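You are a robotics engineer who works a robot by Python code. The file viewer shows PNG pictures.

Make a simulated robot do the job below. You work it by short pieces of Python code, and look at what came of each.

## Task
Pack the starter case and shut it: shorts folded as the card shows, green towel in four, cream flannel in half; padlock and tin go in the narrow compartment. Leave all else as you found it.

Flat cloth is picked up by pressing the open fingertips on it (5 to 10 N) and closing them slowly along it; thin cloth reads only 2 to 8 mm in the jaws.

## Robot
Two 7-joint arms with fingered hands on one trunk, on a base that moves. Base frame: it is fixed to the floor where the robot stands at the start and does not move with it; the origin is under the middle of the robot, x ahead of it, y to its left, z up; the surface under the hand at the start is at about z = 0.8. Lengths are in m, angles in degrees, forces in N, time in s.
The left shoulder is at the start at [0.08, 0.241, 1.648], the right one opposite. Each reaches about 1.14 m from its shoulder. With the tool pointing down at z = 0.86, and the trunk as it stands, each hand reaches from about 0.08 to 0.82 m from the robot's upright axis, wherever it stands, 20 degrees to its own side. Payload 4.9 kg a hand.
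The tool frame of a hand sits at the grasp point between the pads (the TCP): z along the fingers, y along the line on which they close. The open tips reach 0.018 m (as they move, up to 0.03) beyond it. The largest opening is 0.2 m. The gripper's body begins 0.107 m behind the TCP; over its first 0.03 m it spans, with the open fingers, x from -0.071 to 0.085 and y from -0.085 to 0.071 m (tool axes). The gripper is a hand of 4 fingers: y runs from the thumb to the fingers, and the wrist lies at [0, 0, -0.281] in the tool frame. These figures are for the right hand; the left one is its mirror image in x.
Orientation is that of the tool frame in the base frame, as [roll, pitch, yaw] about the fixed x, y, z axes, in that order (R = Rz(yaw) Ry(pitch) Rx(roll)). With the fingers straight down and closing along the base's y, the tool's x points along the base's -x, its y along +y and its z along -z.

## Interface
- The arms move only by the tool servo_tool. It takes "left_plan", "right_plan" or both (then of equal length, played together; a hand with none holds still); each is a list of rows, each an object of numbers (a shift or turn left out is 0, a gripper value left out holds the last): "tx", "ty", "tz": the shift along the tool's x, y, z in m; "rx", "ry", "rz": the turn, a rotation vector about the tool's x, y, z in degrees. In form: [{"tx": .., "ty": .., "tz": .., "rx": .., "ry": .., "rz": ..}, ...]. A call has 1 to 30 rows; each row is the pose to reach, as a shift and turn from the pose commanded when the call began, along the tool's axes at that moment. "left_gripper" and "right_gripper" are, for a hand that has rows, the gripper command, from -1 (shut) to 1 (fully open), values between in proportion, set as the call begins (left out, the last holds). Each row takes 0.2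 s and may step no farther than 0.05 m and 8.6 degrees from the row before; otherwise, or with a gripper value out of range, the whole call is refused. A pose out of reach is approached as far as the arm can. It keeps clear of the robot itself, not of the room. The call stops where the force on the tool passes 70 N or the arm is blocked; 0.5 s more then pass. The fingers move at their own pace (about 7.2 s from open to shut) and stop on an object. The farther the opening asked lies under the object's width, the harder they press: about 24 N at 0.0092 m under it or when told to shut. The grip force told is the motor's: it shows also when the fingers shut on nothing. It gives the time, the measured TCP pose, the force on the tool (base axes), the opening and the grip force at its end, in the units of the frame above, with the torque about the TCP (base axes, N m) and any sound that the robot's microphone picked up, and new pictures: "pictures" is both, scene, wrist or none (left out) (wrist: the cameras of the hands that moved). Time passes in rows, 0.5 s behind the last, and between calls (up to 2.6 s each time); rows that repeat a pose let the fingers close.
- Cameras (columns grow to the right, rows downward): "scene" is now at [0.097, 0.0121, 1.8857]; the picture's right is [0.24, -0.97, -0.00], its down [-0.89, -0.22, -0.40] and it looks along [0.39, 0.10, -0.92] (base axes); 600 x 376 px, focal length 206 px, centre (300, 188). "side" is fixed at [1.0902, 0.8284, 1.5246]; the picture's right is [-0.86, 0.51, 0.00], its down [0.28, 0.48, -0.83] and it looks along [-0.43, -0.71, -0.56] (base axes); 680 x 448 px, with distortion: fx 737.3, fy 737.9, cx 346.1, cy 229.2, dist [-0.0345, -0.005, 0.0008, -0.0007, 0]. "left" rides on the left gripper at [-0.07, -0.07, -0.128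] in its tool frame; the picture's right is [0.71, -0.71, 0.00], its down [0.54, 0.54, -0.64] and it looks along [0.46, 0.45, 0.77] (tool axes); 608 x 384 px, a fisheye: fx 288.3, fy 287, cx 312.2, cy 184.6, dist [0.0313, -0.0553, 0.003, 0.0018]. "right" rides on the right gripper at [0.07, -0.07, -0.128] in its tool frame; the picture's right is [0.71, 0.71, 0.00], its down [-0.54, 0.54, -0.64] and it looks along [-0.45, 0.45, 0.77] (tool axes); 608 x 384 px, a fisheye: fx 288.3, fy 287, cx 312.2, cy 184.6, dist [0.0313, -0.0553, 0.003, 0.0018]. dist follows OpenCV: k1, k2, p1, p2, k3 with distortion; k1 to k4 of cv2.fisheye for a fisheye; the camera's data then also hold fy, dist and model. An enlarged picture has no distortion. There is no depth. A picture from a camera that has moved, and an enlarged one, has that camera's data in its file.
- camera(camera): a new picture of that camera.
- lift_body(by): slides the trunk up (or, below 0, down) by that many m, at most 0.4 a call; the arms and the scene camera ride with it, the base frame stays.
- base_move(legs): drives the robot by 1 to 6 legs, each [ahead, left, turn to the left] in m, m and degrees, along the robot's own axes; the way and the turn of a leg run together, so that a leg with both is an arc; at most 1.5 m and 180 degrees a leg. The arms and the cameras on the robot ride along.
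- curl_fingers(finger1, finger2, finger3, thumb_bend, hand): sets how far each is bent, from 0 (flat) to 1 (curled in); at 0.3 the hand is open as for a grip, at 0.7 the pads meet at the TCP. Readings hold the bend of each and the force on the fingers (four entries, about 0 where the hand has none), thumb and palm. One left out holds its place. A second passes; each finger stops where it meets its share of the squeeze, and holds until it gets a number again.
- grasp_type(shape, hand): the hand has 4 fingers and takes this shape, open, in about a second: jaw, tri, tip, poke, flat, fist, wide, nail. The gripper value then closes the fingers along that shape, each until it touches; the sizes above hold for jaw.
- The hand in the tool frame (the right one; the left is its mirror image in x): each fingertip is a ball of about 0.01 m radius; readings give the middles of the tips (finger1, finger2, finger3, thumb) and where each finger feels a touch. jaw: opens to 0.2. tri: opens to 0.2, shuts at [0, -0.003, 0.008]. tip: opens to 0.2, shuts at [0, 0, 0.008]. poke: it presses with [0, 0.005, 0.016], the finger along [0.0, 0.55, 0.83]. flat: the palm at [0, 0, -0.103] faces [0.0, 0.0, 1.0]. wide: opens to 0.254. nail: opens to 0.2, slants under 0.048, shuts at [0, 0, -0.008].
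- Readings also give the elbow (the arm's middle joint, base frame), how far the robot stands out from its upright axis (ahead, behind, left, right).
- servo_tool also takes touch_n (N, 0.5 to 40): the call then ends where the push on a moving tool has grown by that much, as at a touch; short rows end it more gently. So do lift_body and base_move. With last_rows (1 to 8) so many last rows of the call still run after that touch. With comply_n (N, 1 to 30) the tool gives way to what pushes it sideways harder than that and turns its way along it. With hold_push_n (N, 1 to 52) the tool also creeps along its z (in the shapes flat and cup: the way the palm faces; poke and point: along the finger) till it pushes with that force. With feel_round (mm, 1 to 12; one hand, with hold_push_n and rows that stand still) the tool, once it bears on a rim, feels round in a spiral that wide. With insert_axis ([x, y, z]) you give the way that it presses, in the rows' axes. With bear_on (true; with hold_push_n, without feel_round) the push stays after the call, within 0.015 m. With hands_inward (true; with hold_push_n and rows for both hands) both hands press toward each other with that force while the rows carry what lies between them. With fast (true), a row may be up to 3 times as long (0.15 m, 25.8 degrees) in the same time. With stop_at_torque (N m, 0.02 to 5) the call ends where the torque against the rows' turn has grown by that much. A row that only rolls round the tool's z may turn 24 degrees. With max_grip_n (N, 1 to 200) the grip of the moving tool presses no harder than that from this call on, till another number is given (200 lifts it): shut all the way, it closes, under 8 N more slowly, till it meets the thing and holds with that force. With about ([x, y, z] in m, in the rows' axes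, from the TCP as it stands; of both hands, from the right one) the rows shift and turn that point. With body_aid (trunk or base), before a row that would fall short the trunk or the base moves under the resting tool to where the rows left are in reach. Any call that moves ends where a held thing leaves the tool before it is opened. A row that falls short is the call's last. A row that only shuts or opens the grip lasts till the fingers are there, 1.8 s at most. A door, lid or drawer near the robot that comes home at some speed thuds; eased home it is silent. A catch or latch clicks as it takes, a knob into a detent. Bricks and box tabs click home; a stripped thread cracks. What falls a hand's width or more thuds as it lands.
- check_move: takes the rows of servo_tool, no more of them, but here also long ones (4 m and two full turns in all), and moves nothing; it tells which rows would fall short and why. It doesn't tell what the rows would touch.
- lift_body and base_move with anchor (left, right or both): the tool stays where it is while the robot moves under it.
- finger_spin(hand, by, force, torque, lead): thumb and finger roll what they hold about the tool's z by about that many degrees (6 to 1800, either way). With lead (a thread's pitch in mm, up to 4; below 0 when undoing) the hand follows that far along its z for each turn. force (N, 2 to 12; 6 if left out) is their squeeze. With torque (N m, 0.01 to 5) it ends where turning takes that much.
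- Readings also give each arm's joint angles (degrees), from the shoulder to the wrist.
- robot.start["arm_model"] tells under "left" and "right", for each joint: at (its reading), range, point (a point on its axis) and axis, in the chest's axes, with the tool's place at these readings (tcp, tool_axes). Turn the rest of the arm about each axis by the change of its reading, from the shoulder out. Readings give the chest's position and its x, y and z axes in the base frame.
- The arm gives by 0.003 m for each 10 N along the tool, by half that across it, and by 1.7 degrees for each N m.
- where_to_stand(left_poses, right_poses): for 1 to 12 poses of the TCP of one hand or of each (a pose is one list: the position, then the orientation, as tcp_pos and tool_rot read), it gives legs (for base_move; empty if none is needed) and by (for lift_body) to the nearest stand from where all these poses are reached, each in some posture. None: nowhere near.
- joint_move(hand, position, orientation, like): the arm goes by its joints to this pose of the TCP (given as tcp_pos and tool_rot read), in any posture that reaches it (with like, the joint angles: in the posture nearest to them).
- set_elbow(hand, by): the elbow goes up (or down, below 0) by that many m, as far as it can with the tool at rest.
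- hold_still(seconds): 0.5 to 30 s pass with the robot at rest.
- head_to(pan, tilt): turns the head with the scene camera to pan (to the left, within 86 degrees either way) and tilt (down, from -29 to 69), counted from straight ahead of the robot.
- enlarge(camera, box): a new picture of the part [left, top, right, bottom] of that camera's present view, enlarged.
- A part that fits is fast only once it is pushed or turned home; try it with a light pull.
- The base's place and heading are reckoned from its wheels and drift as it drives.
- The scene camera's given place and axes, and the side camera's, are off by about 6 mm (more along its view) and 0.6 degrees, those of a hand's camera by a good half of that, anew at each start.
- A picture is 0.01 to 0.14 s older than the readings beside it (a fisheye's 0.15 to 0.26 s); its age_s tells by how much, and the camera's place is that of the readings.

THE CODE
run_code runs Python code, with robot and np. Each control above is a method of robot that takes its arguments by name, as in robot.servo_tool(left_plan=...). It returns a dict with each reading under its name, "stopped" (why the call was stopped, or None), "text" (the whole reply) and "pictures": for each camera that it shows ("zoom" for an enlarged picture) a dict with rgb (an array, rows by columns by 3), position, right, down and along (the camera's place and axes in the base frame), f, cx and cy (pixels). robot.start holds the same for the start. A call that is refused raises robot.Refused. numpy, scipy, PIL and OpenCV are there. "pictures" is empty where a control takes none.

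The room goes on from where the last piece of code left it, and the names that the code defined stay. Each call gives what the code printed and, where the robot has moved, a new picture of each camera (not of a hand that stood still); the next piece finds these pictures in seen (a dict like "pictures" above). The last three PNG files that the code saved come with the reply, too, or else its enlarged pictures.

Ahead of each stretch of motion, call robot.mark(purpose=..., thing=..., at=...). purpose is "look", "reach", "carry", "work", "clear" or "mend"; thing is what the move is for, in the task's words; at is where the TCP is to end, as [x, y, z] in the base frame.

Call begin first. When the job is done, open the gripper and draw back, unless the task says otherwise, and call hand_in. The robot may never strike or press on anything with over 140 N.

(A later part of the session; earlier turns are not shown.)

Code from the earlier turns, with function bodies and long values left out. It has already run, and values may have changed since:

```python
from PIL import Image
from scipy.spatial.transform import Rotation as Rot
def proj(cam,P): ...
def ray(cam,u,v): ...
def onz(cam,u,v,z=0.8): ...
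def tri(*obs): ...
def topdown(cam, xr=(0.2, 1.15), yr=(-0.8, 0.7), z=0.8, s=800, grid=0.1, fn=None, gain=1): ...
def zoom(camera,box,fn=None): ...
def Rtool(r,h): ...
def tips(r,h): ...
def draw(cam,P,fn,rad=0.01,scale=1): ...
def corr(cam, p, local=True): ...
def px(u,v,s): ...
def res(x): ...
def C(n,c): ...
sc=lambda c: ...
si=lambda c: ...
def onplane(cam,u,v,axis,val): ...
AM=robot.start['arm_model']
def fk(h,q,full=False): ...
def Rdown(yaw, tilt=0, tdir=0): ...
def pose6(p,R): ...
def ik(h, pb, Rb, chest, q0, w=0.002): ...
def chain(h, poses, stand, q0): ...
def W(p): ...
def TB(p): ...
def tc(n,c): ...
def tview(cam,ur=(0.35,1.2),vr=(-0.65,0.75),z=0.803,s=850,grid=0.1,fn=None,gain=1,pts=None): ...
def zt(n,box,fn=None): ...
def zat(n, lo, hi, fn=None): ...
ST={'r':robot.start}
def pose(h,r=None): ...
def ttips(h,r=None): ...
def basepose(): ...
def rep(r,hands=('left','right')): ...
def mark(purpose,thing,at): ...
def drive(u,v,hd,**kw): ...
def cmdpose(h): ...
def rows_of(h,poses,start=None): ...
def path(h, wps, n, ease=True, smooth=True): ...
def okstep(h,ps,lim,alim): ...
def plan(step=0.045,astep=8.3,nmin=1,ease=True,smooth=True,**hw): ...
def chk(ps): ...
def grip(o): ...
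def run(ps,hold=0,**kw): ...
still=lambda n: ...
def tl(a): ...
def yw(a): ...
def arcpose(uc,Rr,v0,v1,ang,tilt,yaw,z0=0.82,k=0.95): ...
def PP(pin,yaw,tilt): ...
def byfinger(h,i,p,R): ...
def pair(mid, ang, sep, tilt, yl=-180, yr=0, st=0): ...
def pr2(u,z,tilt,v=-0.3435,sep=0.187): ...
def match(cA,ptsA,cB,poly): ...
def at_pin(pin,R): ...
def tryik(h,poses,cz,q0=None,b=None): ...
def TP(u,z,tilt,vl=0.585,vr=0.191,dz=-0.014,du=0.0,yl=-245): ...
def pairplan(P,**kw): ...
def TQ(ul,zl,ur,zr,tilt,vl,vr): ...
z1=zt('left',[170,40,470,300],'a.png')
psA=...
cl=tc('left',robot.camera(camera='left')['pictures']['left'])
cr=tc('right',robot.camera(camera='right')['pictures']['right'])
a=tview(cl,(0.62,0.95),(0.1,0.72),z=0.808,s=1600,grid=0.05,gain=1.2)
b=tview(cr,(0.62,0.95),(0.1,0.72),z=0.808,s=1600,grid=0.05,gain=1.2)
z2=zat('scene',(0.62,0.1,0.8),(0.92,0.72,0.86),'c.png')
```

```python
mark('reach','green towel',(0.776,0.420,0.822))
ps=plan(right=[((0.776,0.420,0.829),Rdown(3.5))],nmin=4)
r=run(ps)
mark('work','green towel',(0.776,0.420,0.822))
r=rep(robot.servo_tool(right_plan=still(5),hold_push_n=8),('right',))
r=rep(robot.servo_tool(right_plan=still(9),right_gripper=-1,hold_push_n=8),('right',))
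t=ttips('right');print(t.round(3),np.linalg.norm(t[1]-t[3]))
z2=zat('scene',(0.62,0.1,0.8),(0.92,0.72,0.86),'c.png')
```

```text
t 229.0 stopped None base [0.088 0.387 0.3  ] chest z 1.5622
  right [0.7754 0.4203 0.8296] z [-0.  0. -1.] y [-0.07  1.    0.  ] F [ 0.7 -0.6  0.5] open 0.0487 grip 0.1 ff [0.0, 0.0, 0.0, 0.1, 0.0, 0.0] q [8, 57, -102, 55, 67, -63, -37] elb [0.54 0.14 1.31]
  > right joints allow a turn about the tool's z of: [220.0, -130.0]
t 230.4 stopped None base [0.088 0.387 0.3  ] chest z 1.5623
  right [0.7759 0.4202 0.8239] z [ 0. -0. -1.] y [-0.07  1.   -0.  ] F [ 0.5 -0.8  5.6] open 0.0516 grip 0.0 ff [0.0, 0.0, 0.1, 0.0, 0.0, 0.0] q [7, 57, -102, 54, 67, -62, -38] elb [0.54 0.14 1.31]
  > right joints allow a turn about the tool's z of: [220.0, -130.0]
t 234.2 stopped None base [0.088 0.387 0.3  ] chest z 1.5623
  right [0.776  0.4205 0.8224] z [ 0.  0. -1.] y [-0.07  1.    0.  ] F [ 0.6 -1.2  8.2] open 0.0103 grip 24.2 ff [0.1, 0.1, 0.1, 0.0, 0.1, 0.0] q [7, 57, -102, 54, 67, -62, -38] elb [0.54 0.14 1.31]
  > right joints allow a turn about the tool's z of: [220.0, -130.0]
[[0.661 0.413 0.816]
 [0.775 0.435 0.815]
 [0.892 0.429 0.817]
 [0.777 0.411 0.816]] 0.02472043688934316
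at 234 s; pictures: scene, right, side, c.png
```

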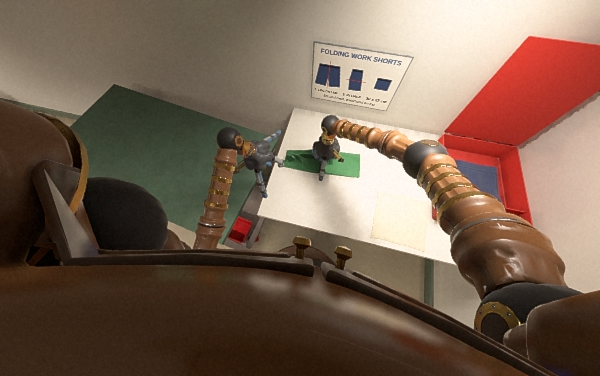

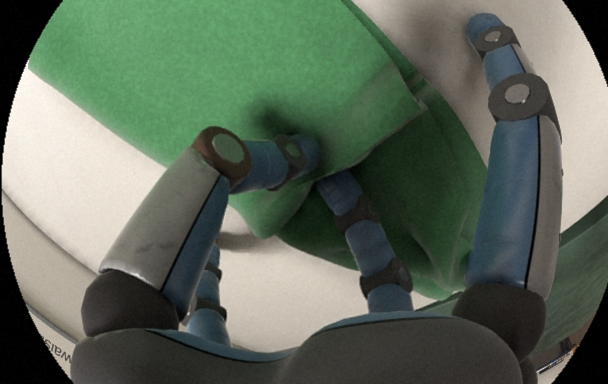

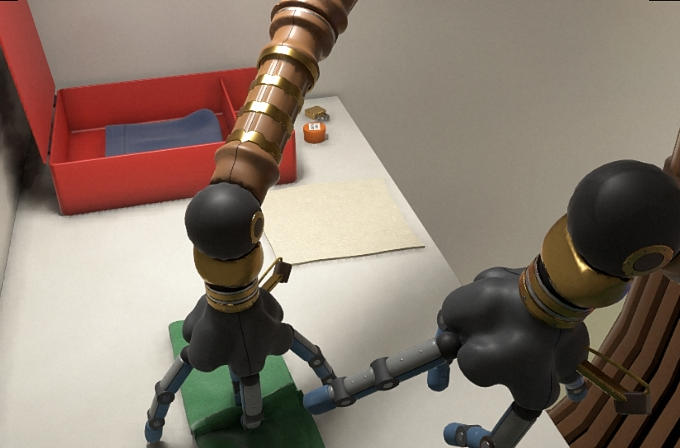

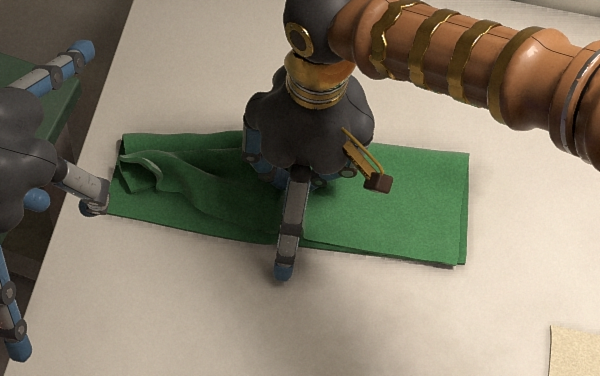

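```python
mark('work','green towel',(0.776,0.42,1.08))
ps=plan(right=[((0.776,0.420,1.08),Rdown(3.5))],nmin=14)
r=run(ps,hold=2)
t=ttips('right');print(t.round(3),np.linalg.norm(t[1]-t[3]))
z1=zat('scene',(0.66,0.28,0.8),(0.9,0.56,1.1),'a.png')
z2=zat('side',(0.66,0.32,0.8),(0.9,0.52,1.1),'b.png')
z3=zat('left',(0.66,0.32,0.8),(0.9,0.52,1.1),'c.png')
```

```text
t 237.5 stopped None base [0.088 0.387 0.3  ] chest z 1.5614
  right [0.7758 0.419  1.0775] z [ 0.  0. -1.] y [-0.06  1.   -0.  ] F [ 0.1 -0.2 -1. ] open 0.0103 grip 24.4 ff [0.0, 0.1, 0.0, 0.0, 0.1, 0.1] q [19, 73, -96, 85, 73, -82, -24] elb [0.59 0.05 1.43]
  > right joints allow a turn about the tool's z of: [230.0, -150.0]
[[0.661 0.413 1.07 ]
 [0.775 0.434 1.07 ]
 [0.892 0.426 1.072]
 [0.776 0.409 1.071]] 0.02472043688934323
at 238 s; pictures: scene, right, side, a.png, b.png, c.png
```

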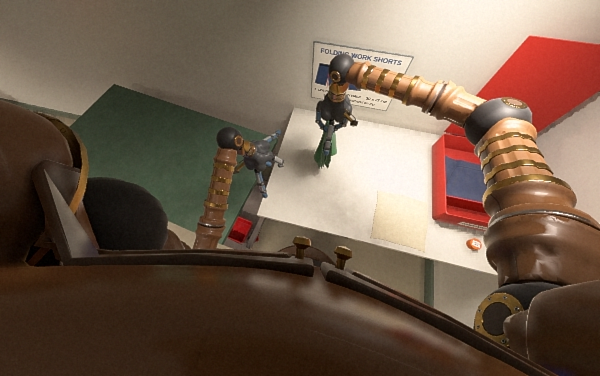

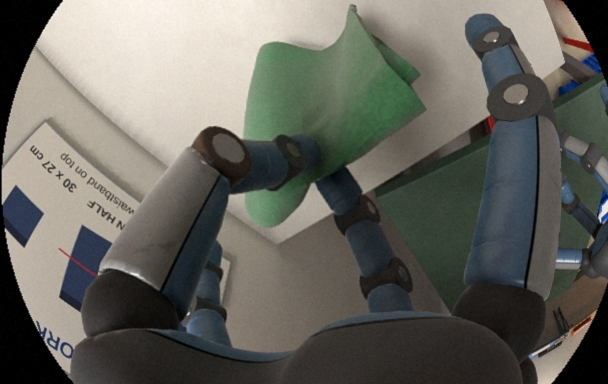

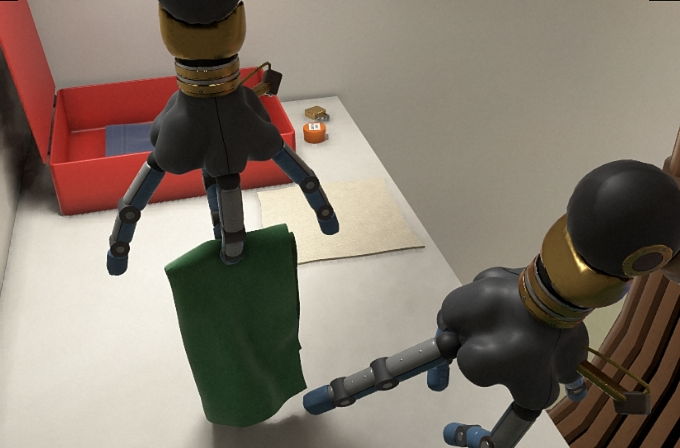

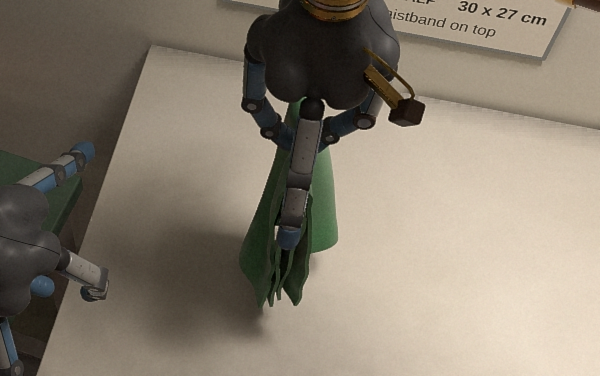

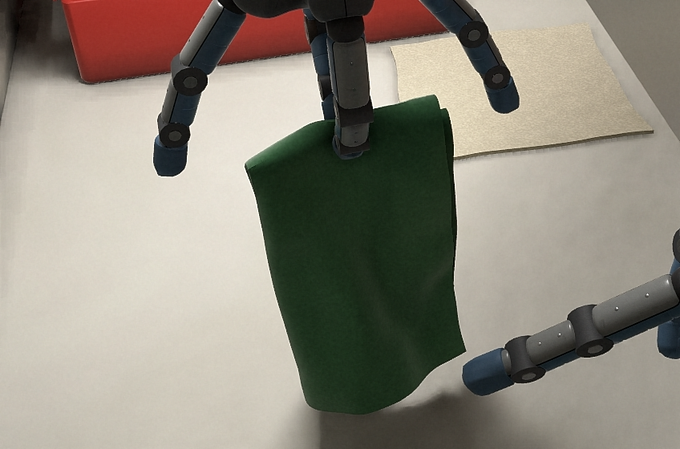

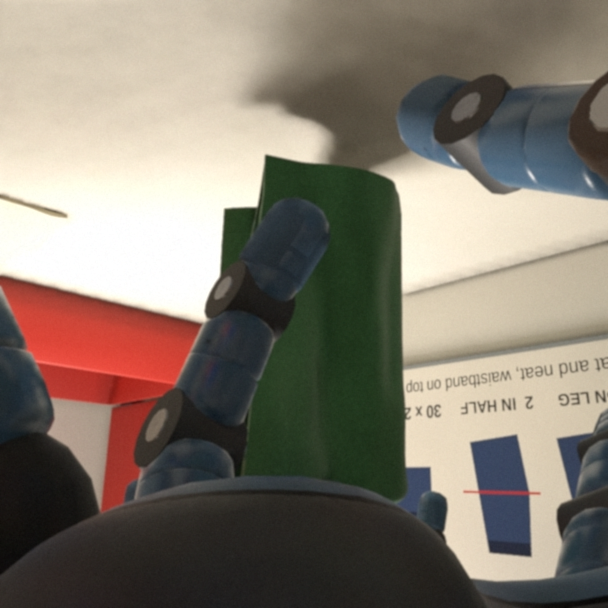

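```python
print(tri((z2,465,351),(z3,265,156)))
print([ (k,v) for k,v in ST['r'].items() if 'right' in k and ('bend' in k or 'finger' in k)])
for b in [np.array([0.205,0.075,-24.6]),np.array([0.205,0.03,-20.])]:
    Rb=Rot.from_euler('z',b[2],degrees=True).as_matrix()
    p0=Rb@np.array([0.688,0.03,0])+[b[0],b[1],1.17]
    print(b)
    tryik('right',[(p0,Rdown(3.5+b[2])),((0.9,-0.3,1.17),Rdown(-60,8,0)),((0.96,-0.385,1.15),Rdown(-90,15,0)),((0.96,-0.385,1.05),Rdown(-90,15,0)),((0.765,-0.385,0.885),Rdown(-90,12,0)),((0.503,-0.336,0.82),Rdown(-60)),((0.476,-0.456,0.81),Rdown(-60))],1.65,b=b)
```

```text
(array([0.6987, 0.4373, 0.8497]), [0.0007, 0.0007])
[('right_bend', [0.26, 0.69, 0.26, 0.69]), ('right_finger forces', [0.0, 0.1, 0.0, 0.0, 0.1, 0.1]), ('right_fingertips', [[0.1154, 0.0006, 0.0066], [0.0001, 0.0149, 0.0076], [-0.1163, 0.0005, 0.0055], [0.0, -0.0098, 0.0066]])]
[  0.205   0.075 -24.6  ]
1.65 right [ 0.84 -0.18  1.17] [ 18.  73. -96.  84.  74. -82. -26.] 0.0 0.0 [ 0.51 -0.43  1.52]
1.65 right [ 0.9  -0.3   1.17] [ 25.  71. -92.  77.  67. -77.   0.] 0.0 0.0 [ 0.48 -0.46  1.5 ]
1.65 right [ 0.96 -0.38  1.15] [ 24.  68. -87.  64.  64. -69.  17.] 0.0 0.0 [ 0.48 -0.46  1.48]
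1.65 right [ 0.96 -0.38  1.05] [ 19.  62. -88.  52.  63. -60.  12.] 0.0 0.0 [ 0.49 -0.42  1.44]
1.65 right [ 0.76 -0.38  0.88] [  42.   49. -105.   70.   49.  -55.   20.] 0.0 0.0 [ 0.34 -0.46  1.35]
1.65 right [ 0.5  -0.34  0.82] [  58.   56. -139.   92.   43.  -53.   12.] 0.0 0.0 [ 0.25 -0.52  1.38]
1.65 right [ 0.48 -0.46  0.81] [  62.   61. -141.   84.   53.  -43.   -2.] 0.0 0.0 [ 0.22 -0.55  1.41]
[  0.205   0.03  -20.   ]
1.65 right [ 0.86 -0.18  1.17] [ 18.  73. -96.  84.  74. -82. -26.] 0.0 0.0 [ 0.55 -0.45  1.52]
1.65 right [ 0.9  -0.3   1.17] [ 29.  69. -92.  83.  65. -79.   6.] 0.0 0.0 [ 0.5  -0.51  1.49]
1.65 right [ 0.96 -0.38  1.15] [ 30.  66. -87.  72.  60. -72.  24.] 0.0 0.0 [ 0.49 -0.51  1.47]
1.65 right [ 0.96 -0.38  1.05] [ 26.  60. -89.  62.  58. -63.  20.] 0.0 0.0 [ 0.49 -0.47  1.43]
1.65 right [ 0.76 -0.38  0.88] [  48.   48. -109.   77.   44.  -57.   27.] 0.0 0.0 [ 0.35 -0.51  1.34]
1.65 right [ 0.5  -0.34  0.82] [  61.   55. -142.   96.   39.  -54.   20.] 0.0 0.0 [ 0.28 -0.56  1.37]
1.65 right [ 0.48 -0.46  0.81] [  66.   61. -145.   90.   47.  -44.    8.] 0.0 0.0 [ 0.24 -0.59  1.41]
at 238 s; pictures: none, as the robot has not moved
```

```python
mark('carry','green towel',(0.84,-0.18,1.17))
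r=rep(robot.lift_body(by=0.09))
r=drive(0.205,0.075,-24.6)
t=ttips('right');print(t.round(3),np.linalg.norm(t[1]-t[3]))
z1=zat('side',(0.58,-0.53,0.8),(1.04,-0.1,1.1),'a.png')
z2=zat('scene',(0.42,-0.55,0.8),(1.04,-0.14,0.91),'b.png')
```

```text
t 239.9 stopped None base [0.088 0.387 0.3  ] chest z 1.6516
  left [0.596  0.6299 1.0821] z [ 0.28 -0.32 -0.91] y [-0.05 -0.95  0.32] F [ 2.5 -0.  -0.2] open 0.0336 grip 0.0 ff [0.0, 0.0, 0.0, 0.0, 0.0, 0.1] q [-41, -15, 46, 124, 31, -96, -85] elb [0.12 0.71 1.21]
  right [0.7758 0.4192 1.1673] z [ 0.  0. -1.] y [-0.06  1.   -0.  ] F [ 1.  -0.6 -0.8] open 0.0103 grip 24.7 ff [0.0, 0.0, 0.0, 0.1, 0.0, 0.0] q [19, 73, -96, 85, 73, -82, -24] elb [0.59 0.05 1.52]
t 242.8 stopped None base [  0.202   0.075 -23.9  ] chest z 1.6516
  left [0.7654 0.0823 1.0826] z [ 0.12 -0.41 -0.91] y [-0.43 -0.84  0.32] F [ 1.9 -0.6  0.7] open 0.0336 grip 0.1 ff [0.0, 0.0, 0.0, 0.0, 0.0, 0.1] q [-41, -15, 47, 124, 31, -96, -86] elb [0.36 0.35 1.21]
  right [ 0.8418 -0.1839  1.1673] z [ 0.  0. -1.] y [0.36 0.93 0.  ] F [ 0.3 -0.5 -0.9] open 0.0101 grip 24.3 ff [0.1, 0.0, 0.0, 0.0, 0.0, 0.0] q [19, 73, -96, 85, 73, -82, -24] elb [ 0.52 -0.44  1.52]
[[ 0.734 -0.142  1.161]
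 [ 0.845 -0.169  1.16 ]
 [ 0.951 -0.225  1.162]
 [ 0.838 -0.193  1.161]] 0.025045159212909777
at 243 s; pictures: scene, right, left, side, a.png, b.png
```

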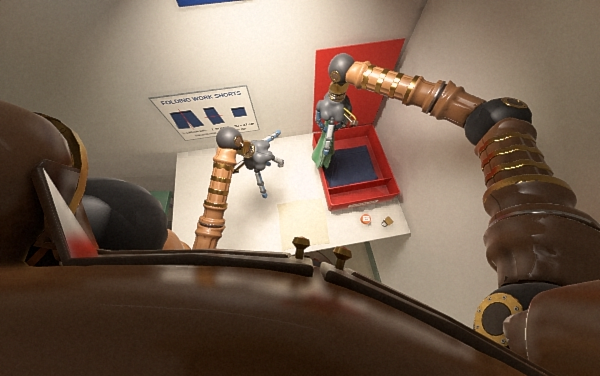

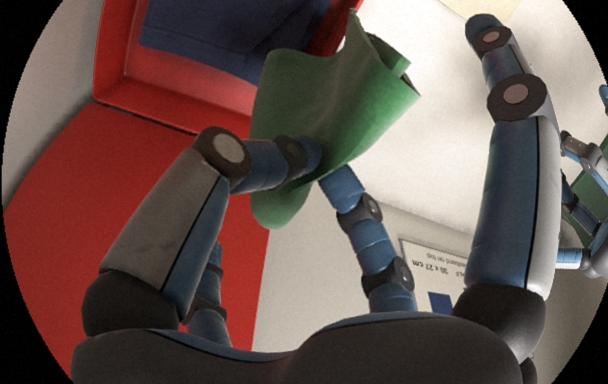

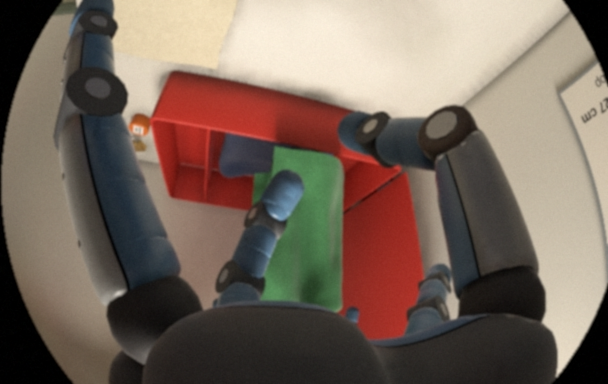

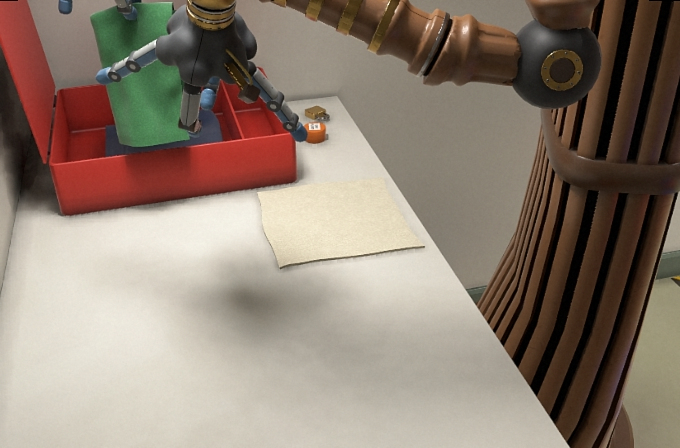

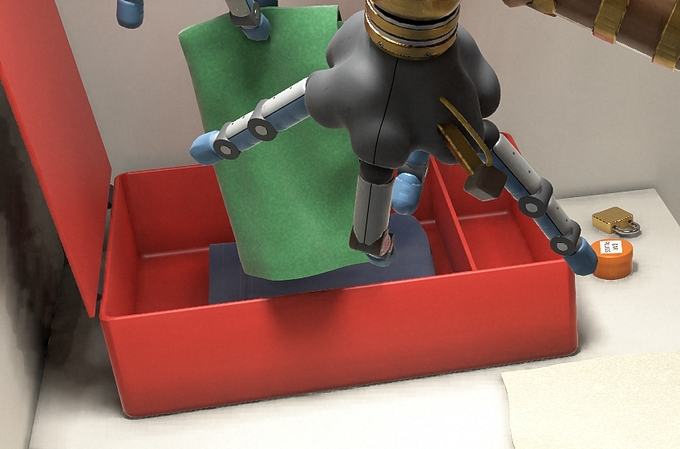

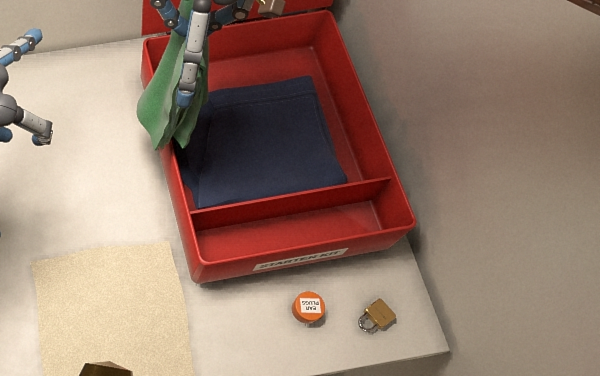

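```python
pts=[(0.583,-0.155),(0.583,-0.522),(1.03,-0.155),(1.03,-0.522),(0.68,-0.16),(0.68,-0.517)]
a=tview(z2,(0.42,1.08),(-0.6,-0.08),z=0.908,s=1200,grid=0.05,gain=1.4,pts=pts);b=tview(z2,(0.42,1.08),(-0.6,-0.08),z=0.822,s=1200,grid=0.05,gain=1.7,pts=[(0.503,-0.336),(0.476,-0.4565)])
Image.fromarray(np.hstack([a,b])).save('a.png')
```

```text
at 243 s; pictures: a.png
```

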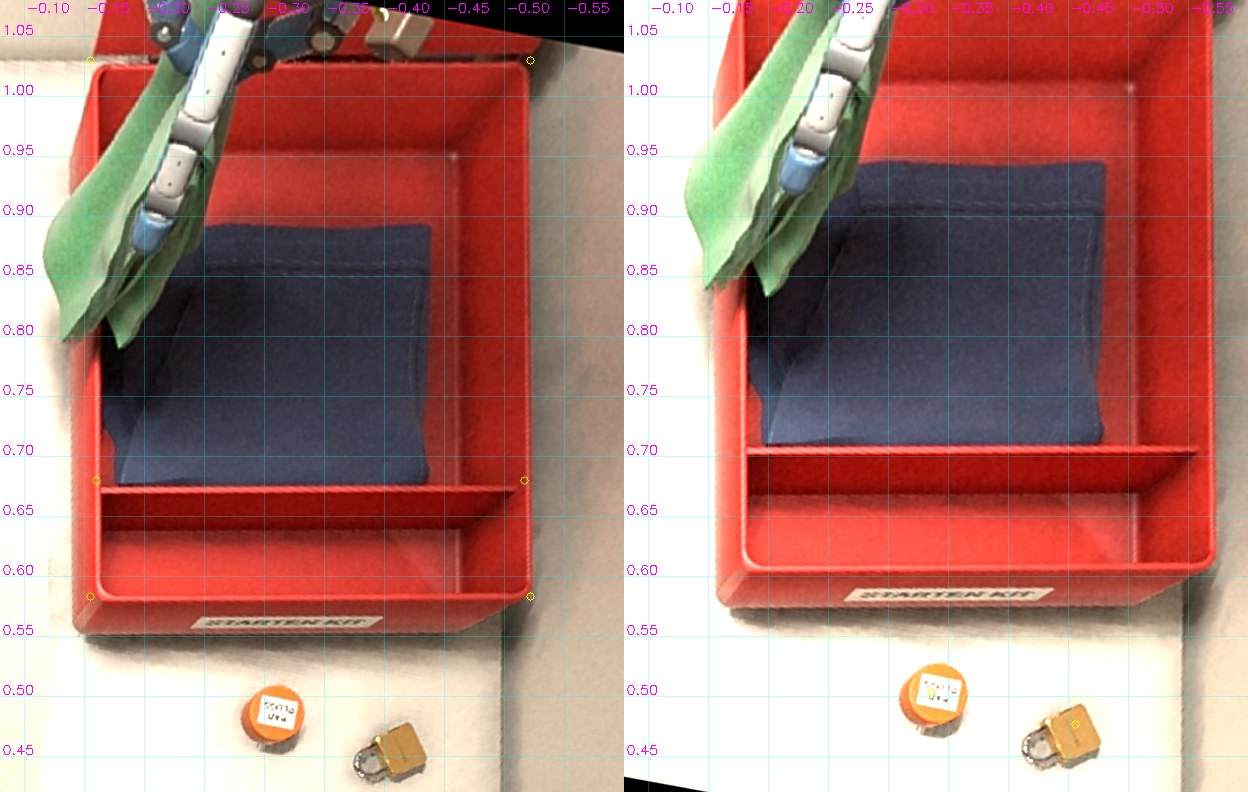

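```python
mark('carry','green towel',(0.96,-0.40,1.075))
r=rep(robot.curl_fingers(finger3=0.38,hand='right'),('right',));print(r['right_fingertips'],r['right_bend'])
ps=plan(right=[((0.90,-0.31,1.165),Rdown(-58,6,0),0.45),((0.95,-0.39,1.13),Rdown(-86,11,0),0.8),((0.958,-0.40,1.075),Rdown(-90,12,0),1.0)],nmin=15)
c=robot.check_move(right_plan=rows_of('right',ps['right']));print(c['text'])
if 'every row is in reach' in c['text']:
    r=run(ps,hold=2)
    z1=zat('side',(0.68,-0.53,0.8),(1.04,-0.25,1.1),'a.png')
    z2=zat('scene',(0.68,-0.55,0.8),(1.04,-0.2,1.1),'b.png')
    cr=tc('right',robot.camera(camera='right')['pictures']['right'])
```

```text
t 245.2 stopped None base [  0.202   0.075 -23.9  ] chest z 1.6516
  right [ 0.8416 -0.1831  1.1676] z [ 0.  0. -1.] y [0.36 0.93 0.  ] F [ 0.3 -0.5 -1.1] open 0.101 grip 0.0 ff [0.1, 0.0, 0.1, 0.1, 0.1, 0.1] q [19, 73, -96, 85, 73, -82, -24] elb [ 0.52 -0.44  1.52]
[[0.1154, 0.0006, 0.0066], [0.0025, 0.0151, 0.0076], [-0.0913, -0.0001, 0.0089], [0.0, -0.0098, 0.0066]] [0.26, 0.69, 0.37, 0.69]
every row is in reach
right fingertips at the last pose, as now bent (base frame): [[0.844, -0.537, 1.069], [0.827, -0.651, 1.071], [0.787, -0.737, 1.066], [0.803, -0.646, 1.067]]
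t 249.2 stopped None base [  0.202   0.075 -23.9  ] chest z 1.6517
  right [ 0.9582 -0.4002  1.0744] z [ 0.21 -0.   -0.98] y [ 0.98 -0.    0.21] F [ 0.6 -0.6 -0.3] open 0.101 grip 0.0 ff [0.0, 0.0, 0.0, 0.1, 0.1, 0.1] q [20, 64, -87, 52, 65, -65, 11] elb [ 0.5  -0.43  1.46]
  > right joints allow a turn about the tool's z of: [170.0, -180.0]
at 250 s; pictures: scene, right, side, a.png, b.png
```

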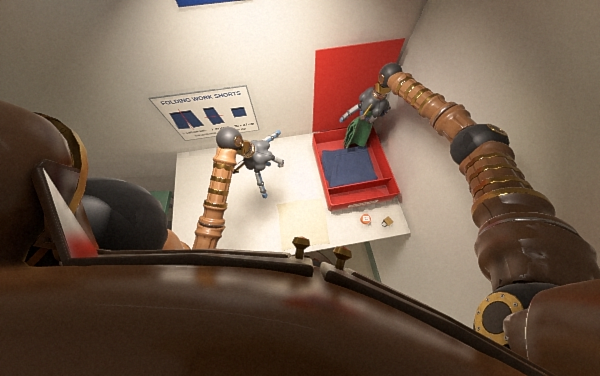

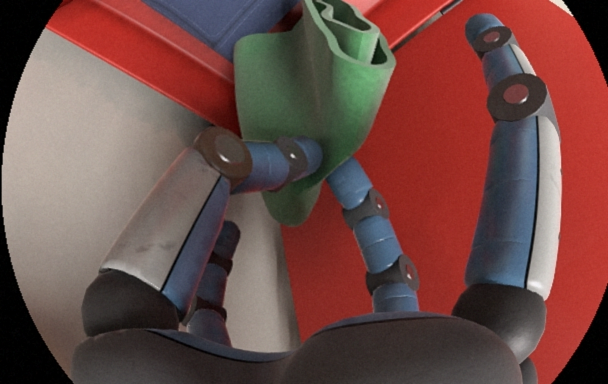

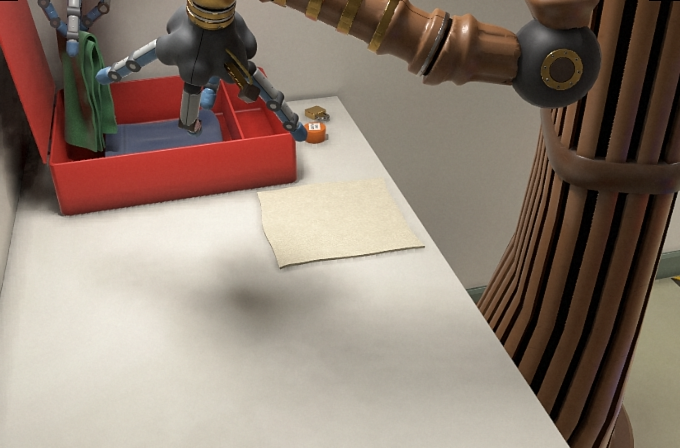

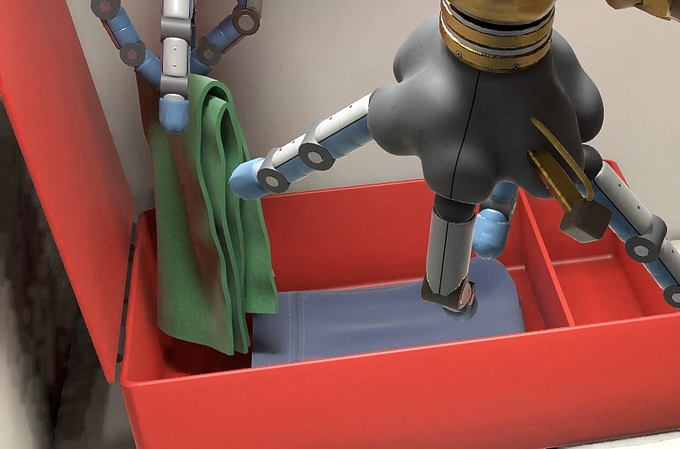

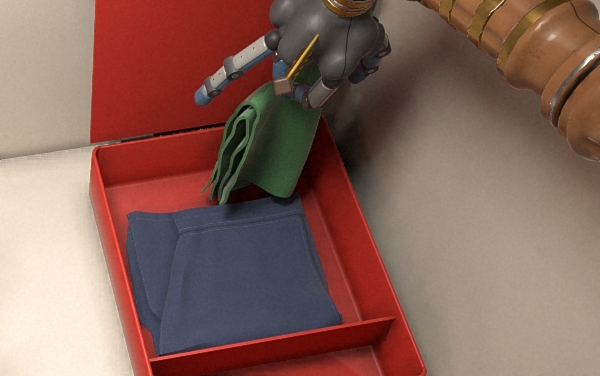

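```python
mark('carry','green towel',(0.76,-0.40,0.893))
R=Rdown(-90,12,0)
ps=plan(right=[((0.948,-0.40,1.047),R,0.14),((0.905,-0.40,1.022),R,0.34),((0.84,-0.40,0.968),R,0.62),((0.787,-0.40,0.918),R,0.86),((0.76,-0.40,0.894),R,1.0)],nmin=18)
r=run(ps,hold=1)
z1=zat('side',(0.68,-0.53,0.8),(1.04,-0.25,0.95),'a.png')
z2=zat('scene',(0.68,-0.55,0.8),(1.04,-0.16,0.95),'b.png')
cr=tc('right',robot.camera(camera='right')['pictures']['right'])
tview(cr,(0.65,1.05),(-0.55,-0.15),z=0.84,s=1800,grid=0.05,gain=1.2,fn='c.png');
```

```text
t 254.6 stopped None base [  0.202   0.075 -23.9  ] chest z 1.6511
  right [ 0.76   -0.3999  0.8939] z [ 0.21  0.   -0.98] y [ 0.98 -0.    0.21] F [ 0.8 -1.4  0.1] open 0.101 grip 0.0 ff [0.0, 0.0, 0.0, 0.0, 0.0, 0.1] q [45, 50, -105, 72, 49, -56, 19] elb [ 0.33 -0.48  1.35]
  > right joints allow a turn about the tool's z of: [180.0, -210.0]
at 255 s; pictures: scene, right, side, a.png, b.png, c.png
```

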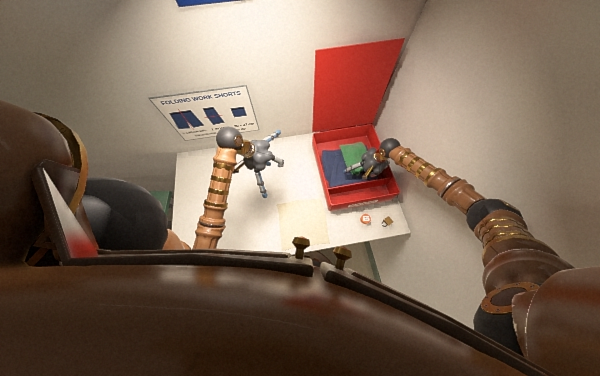

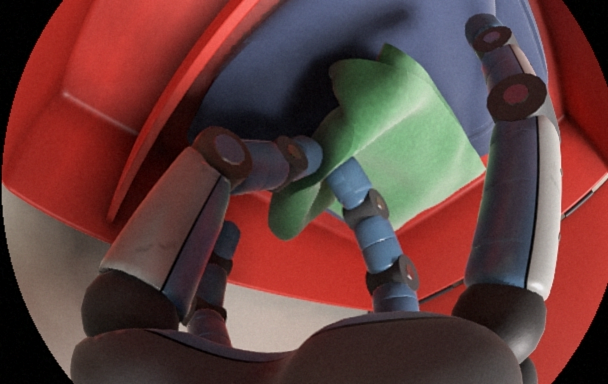

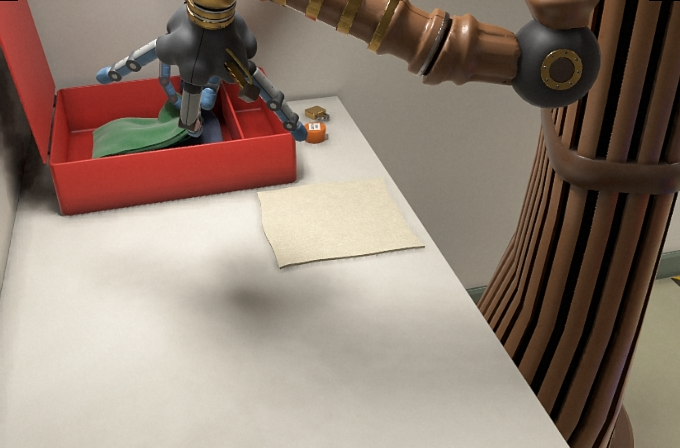

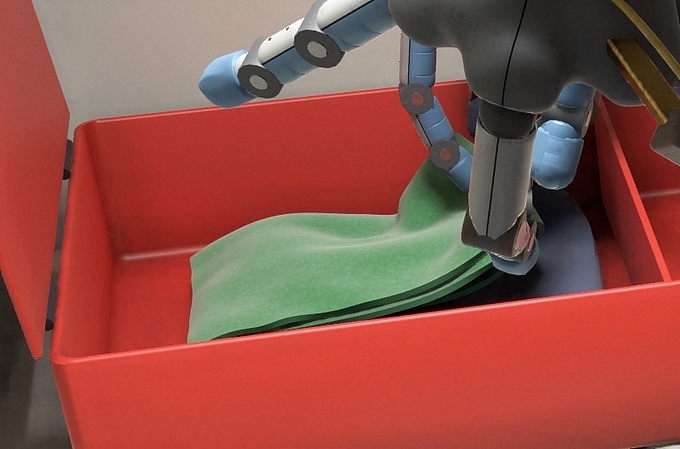

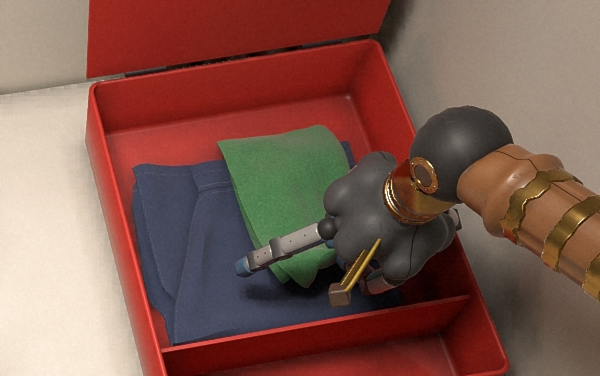

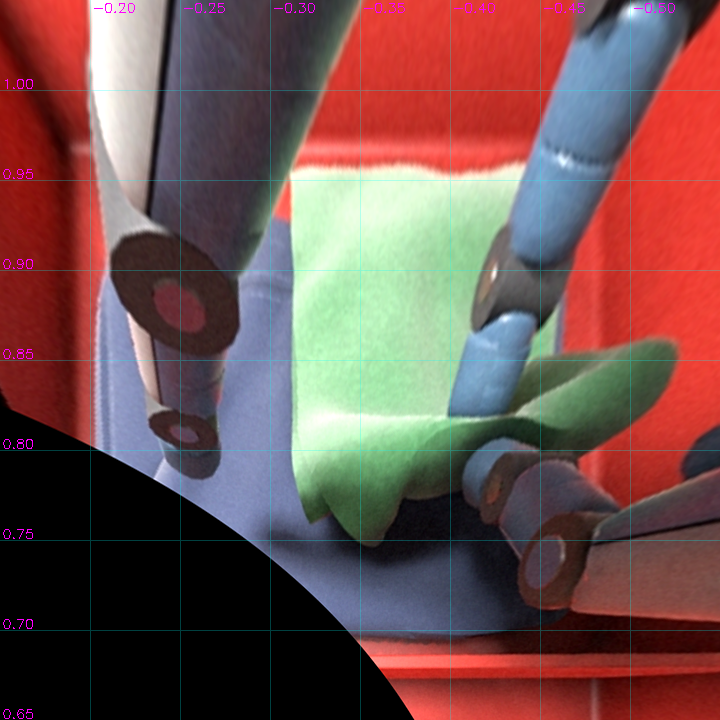

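```python
mark('carry','green towel',(0.744,-0.40,0.893))
ps=plan(right=[((0.744,-0.40,0.893),Rdown(-102,13,0))],nmin=4)
r=run(ps)
mark('clear','green towel',(0.744,-0.40,0.893))
r=rep(robot.curl_fingers(finger2=0.61,thumb_bend=0.66,hand='right'),('right',));print(ttips('right').round(3),r['right_bend'])
z1=zat('side',(0.68,-0.53,0.8),(1.04,-0.25,0.95),'a.png')
```

```text
t 255.9 stopped None base [  0.202   0.075 -23.9  ] chest z 1.6511
  right [ 0.7447 -0.3993  0.8925] z [ 0.23  0.   -0.97] y [ 0.95 -0.2   0.22] F [ 0.4 -0.3 -0.1] open 0.101 grip 0.1 ff [0.0, 0.0, 0.1, 0.1, 0.0, 0.1] q [49, 46, -104, 76, 44, -57, 29] elb [ 0.3  -0.47  1.34]
  > right joints allow a turn about the tool's z of: [170.0, -230.0]
t 257.1 stopped None base [  0.202   0.075 -23.9  ] chest z 1.6511
  right [ 0.7445 -0.3998  0.8929] z [ 0.23  0.   -0.97] y [ 0.95 -0.2   0.22] F [ 0.1 -0.4  0.1] open 0.1025 grip 0.1 ff [0.1, 0.1, 0.0, 0.0, 0.0, 0.0] q [49, 46, -104, 76, 44, -57, 29] elb [ 0.3  -0.47  1.34]
[[ 0.769 -0.287  0.892]
 [ 0.776 -0.407  0.893]
 [ 0.728 -0.488  0.88 ]
 [ 0.728 -0.396  0.881]] [0.26, 0.61, 0.38, 0.66]
at 257 s; pictures: scene, right, side, a.png
```

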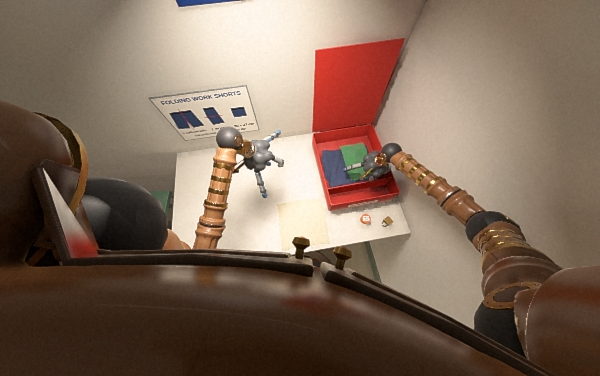

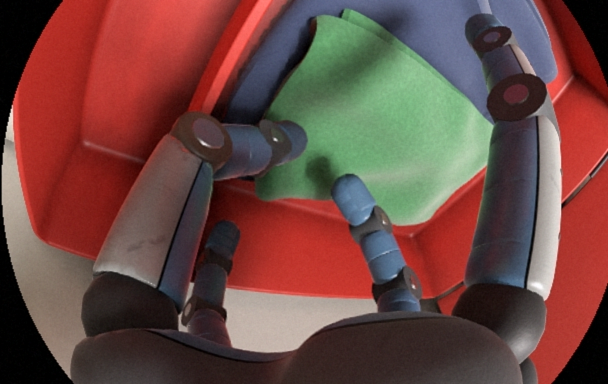

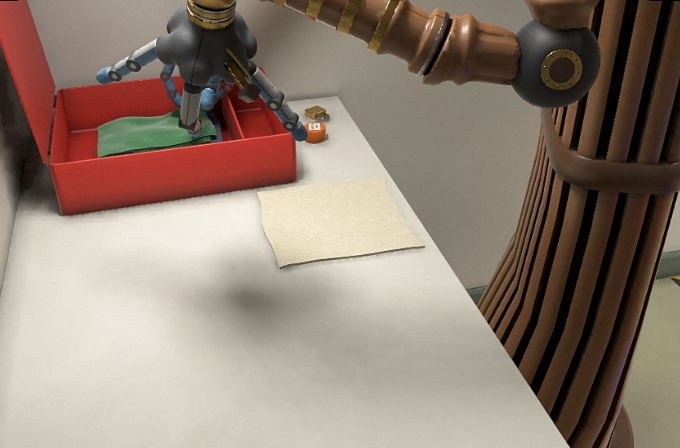

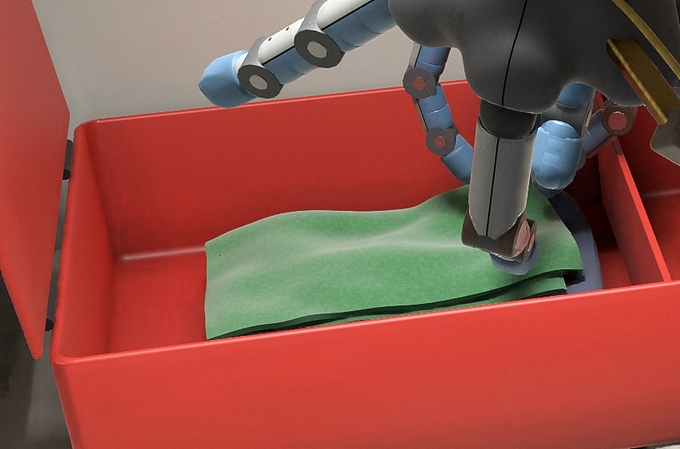

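```python
zf=zat('scene',(0.38,-0.17,0.8),(0.72,0.16,0.81));zs=zat('side',(0.38,-0.17,0.8),(0.72,0.16,0.81))
a=tview(zf,(0.38,0.72),(-0.17,0.17),z=0.803,s=1800,grid=0.05);b=tview(zs,(0.38,0.72),(-0.17,0.17),z=0.803,s=1800,grid=0.05)
Image.fromarray(np.hstack([a,b])).save('a.png')
print([ (k,v) for k,v in ST['r'].items() if 'stands' in k]); print(np.array(AM['left']['range']),np.array(AM['right']['range']))
b0=basepose()
for b,cz in [(b0,1.58),(np.array([0.202,-0.03,-24.]),1.55)]:
  for st in (-13,):
    P=[pair((0.546,-0.003,0.82),-90,0.19,0,0,180,st),pair((0.546,-0.003,1.06),-90,0.19,0,0,180,st),pair((0.7,-0.12,1.07),-135,0.19,0,0,180,st),pair((0.82,-0.19,0.95),-180,0.19,-8,0,180,st),pair((0.82,-0.28,0.88),-180,0.19,-12,0,180,st)]
    tryik('left',[p[0] for p in P],cz,b=b,q0=[-41,-15,46,124,31,-96,0])
    tryik('right',[p[1] for p in P],cz,b=b,q0=[45,20,-70,100,10,-80,-120])
```

```text
[('stands out', [0.76, 0.3, 0.39, 0.55])]
[[-107.  107.]
 [ -66.  124.]
 [-147.  147.]
 [   2.  147.]
 [-164.  164.]
 [-115.  115.]
 [-172.  172.]] [[-107.  107.]
 [ -66.  124.]
 [-147.  147.]
 [   2.  147.]
 [-164.  164.]
 [-115.  115.]
 [-172.  172.]]
1.58 left [0.55 0.09 0.82] [-42. -28.  12. 114.   6. -87.  43.] 0.0 0.0 [0.31 0.43 1.17]
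1.58 left [0.55 0.09 1.06] [ -91.  -39.   47.  145.   30. -113.   74.] 0.0 0.0 [0.5  0.49 1.21]
1.58 left [ 0.77 -0.05  1.07] [ -74.   35.   80.  111.  -38. -113.  -54.] 0.0 0.0 [0.37 0.   1.22]
1.58 left [ 0.91 -0.19  0.95] [-42.  49.  60.  50. -49. -87. -79.] 0.0 0.0 [ 0.55 -0.04  1.31]
1.58 left [ 0.91 -0.28  0.88] [-29.  58.  50.  11. -54. -69. -57.] 0.03 4.9 [ 0.63 -0.03  1.37]
1.58 right [ 0.55 -0.1   0.82] [  56.   31. -124.  101.   25.  -84. -122.] 0.0 0.0 [ 0.24 -0.37  1.18]
1.58 right [ 0.55 -0.1   1.06] [  48.   35. -106.  129.   37. -113. -113.] 0.0 0.0 [ 0.29 -0.4   1.21]
1.58 right [ 0.63 -0.19  1.07] [  46.   36.  -90.  119.   40. -113.  -84.] 0.0 0.0 [ 0.3  -0.41  1.22]
1.58 right [ 0.72 -0.19  0.95] [ 35.  29. -76.  93.  37. -97. -56.] 0.0 0.0 [ 0.32 -0.35  1.2 ]
1.58 right [ 0.72 -0.28  0.88] [ 41.  30. -75.  80.  41. -88. -70.] 0.0 0.0 [ 0.31 -0.37  1.2 ]
1.55 left [0.55 0.09 0.82] [-32. -38.  15. 123.   9. -85.  31.] 0.0 0.0 [0.24 0.37 1.17]
1.55 left [0.55 0.09 1.06] [ -73.  -44.   48.  145.   38. -113.   59.] 0.04 5.5 [0.43 0.44 1.21]
1.55 left [ 0.77 -0.05  1.07] [-105.  -33.   85.  127.   38. -113.    6.] 0.025 4.9 [0.55 0.32 1.17]
1.55 left [ 0.91 -0.19  0.95] [-105.   -7.   90.  108.    1.  -92.  -64.] 0.118 21.0 [0.44 0.18 1.11]
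1.55 left [ 0.91 -0.28  0.88] [-36.  48.  52.  41. -47. -84. -73.] 0.0 0.0 [ 0.57 -0.13  1.27]
1.55 right [ 0.55 -0.1   0.82] [  19.  -13.  -58.  101.  -11.  -94. -154.] 0.0 0.0 [ 0.14 -0.2   1.11]
1.55 right [ 0.55 -0.1   1.06] [  44.  -29.  -81.  127.  -34. -113. -170.] 0.022 5.8 [ 0.13 -0.07  1.16]
1.55 right [ 0.63 -0.19  1.07] [  79.  -41.  -92.  119.  -46. -113. -155.] 0.0 0.0 [0.28 0.   1.22]
1.55 right [ 0.72 -0.19  0.95] [  95.  -51.  -83.   96.  -44.  -94. -115.] 0.0 0.0 [0.37 0.   1.26]
1.55 right [ 0.72 -0.28  0.88] [ 105.  -37.  -90.   89.  -28.  -96. -115.] 0.004 0.7 [ 0.37 -0.1   1.19]
at 257 s; pictures: a.png
```

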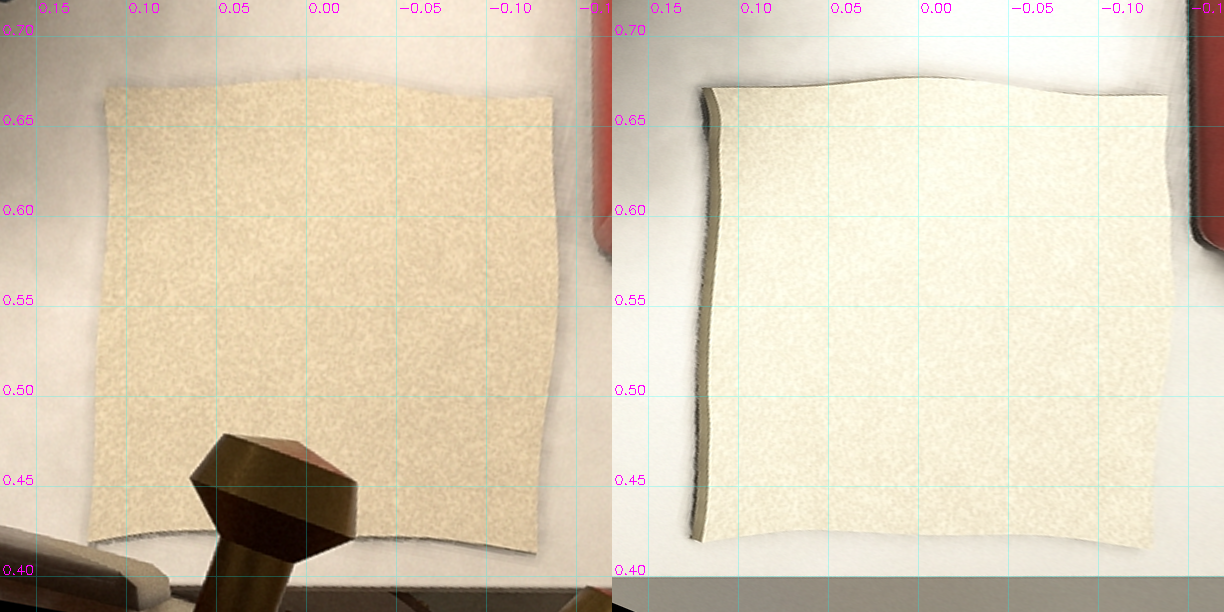

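```python
def fing(b):
    # polyline (radius, tool z) of a finger at bend b
    bs=[0,0.26,0.38,0.52,0.6,0.7]
    kr=np.interp(b,bs,[0.108,0.098,0.093,0.086,0.077,0.056]);kz=np.interp(b,bs,[-0.066,-0.058,-0.054,-0.05,-0.048,-0.045])
    tr=np.interp(b,bs,[0.146,0.116,0.09,0.056,0.035,0.011]);tz=np.interp(b,bs,[-0.012,0.006,0.009,0.009,0.008,0.008])
    return [(0.055,-0.115),(kr,kz),(tr,tz)]
def handpts(h,p,R,bend):
    m=1 if h=='right' else -1;P=[]
    for d,b in zip([(m,0),(0,1),(-m,0),(0,-1)],bend):
        f=np.array(fing(b))
        for i,(ra,rb) in enumerate([(0.015,0.014),(0.014,0.0105)]):
            for s in np.linspace(0,1,9):
                r_,z_=f[i]*(1-s)+f[i+1]*s;P.append([d[0]*r_,d[1]*r_,z_,ra*(1-s)+rb*s])
    for a in np.radians(np.arange(0,360,30)): P.append([0.045*np.cos(a),0.045*np.sin(a),-0.135,0.028])
    for z_ in (-0.17,-0.21,-0.25,-0.281): P.append([0,0,z_,0.048])
    P.append([0.07*m,-0.07,-0.135,0.02])
    P=np.array(P);return P[:,:3]@R.T+p,P[:,3]
def boxd(P,lo,hi): 
    d=np.maximum(np.array(lo)-P,P-np.array(hi));return np.linalg.norm(np.maximum(d,0),axis=1)+np.minimum(d.max(1),0)
BOX={'left':((0.583,-0.163,0.8),(1.03,-0.155,0.908)),'right':((0.583,-0.523,0.8),(1.03,-0.515,0.908)),'front':((0.581,-0.522,0.8),(0.589,-0.155,0.908)),'back':((1.022,-0.522,0.8),(1.032,-0.155,0.912)),'div':((0.673,-0.52,0.8),(0.683,-0.16,0.902))}
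def clear(h,p,R,bend,lid=98):
    P,r_=handpts(h,np.array(p),R,bend);o={k:round(float((boxd(P,*b)-r_).min()),3) for k,b in BOX.items()}
    if lid is not None:
        a=np.radians(lid);e=np.array([-np.cos(a),0,np.sin(a)]);n=np.array([np.sin(a),0,np.cos(a)]);Q=P-[1.032,0,0.912]
        o['lid']=round(float((boxd(np.c_[Q@e,Q[:,1],Q@n],(0,-0.522,-0.003),(0.447,-0.155,0.003))-r_).min()),3)
    o['wall']=round(float((1.116-P[:,0]-r_).min()),3);o['table']=round(float((P[:,2]-r_-0.8).min()),3)
    return o
def hh(L,Rr,bl,br):
    A,ra=handpts('left',*L,bl);B,rb=handpts('right',*Rr,br);return round(float((np.linalg.norm(A[:,None]-B[None],axis=2)-ra[:,None]-rb[None]).min()),3)
OP=[0,0.6,0,0.6];SH=[0.26,0.7,0.26,0.7]
PL=(np.array([0.5455,0.093,0.82]),Rdown(-110));PR=(np.array([0.54,-0.102,0.82]),Rdown(-103))
print(hh(PL,PR,OP,OP),hh(PL,PR,SH,SH),clear('right',*PR,OP))
up=lambda P,dz,dv=0:(P[0]+[0,dv,dz],P[1])
c=robot.check_move(left_plan=rows_of('left',[((0.66,0.15,1.03),Rdown(-155,12,-50)),up(PL,0.14,0.07),up(PL,0.13),up(PL,0.01)]),right_plan=rows_of('right',[((0.73,-0.38,0.97),Rdown(-102,10,0)),up(PR,0.15,-0.08),up(PR,0.13),up(PR,0.01)]));print(c['text'])
```

```text
0.019 0.022 {'left': 0.022, 'right': 0.271, 'front': 0.025, 'back': 0.395, 'div': 0.057, 'lid': 0.404, 'wall': 0.487, 'table': 0.001}
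every row is in reach
left fingertips at the last pose, as now bent (base frame): [[0.465, -0.179, 0.842], [0.573, -0.077, 0.822], [0.635, 0.055, 0.84], [0.529, -0.045, 0.821]]
right fingertips at the last pose, as now bent (base frame): [[0.548, -0.145, 0.824], [0.52, -0.262, 0.822], [0.448, -0.325, 0.821], [0.475, -0.237, 0.822]]
at 257 s; pictures: scene, side
```

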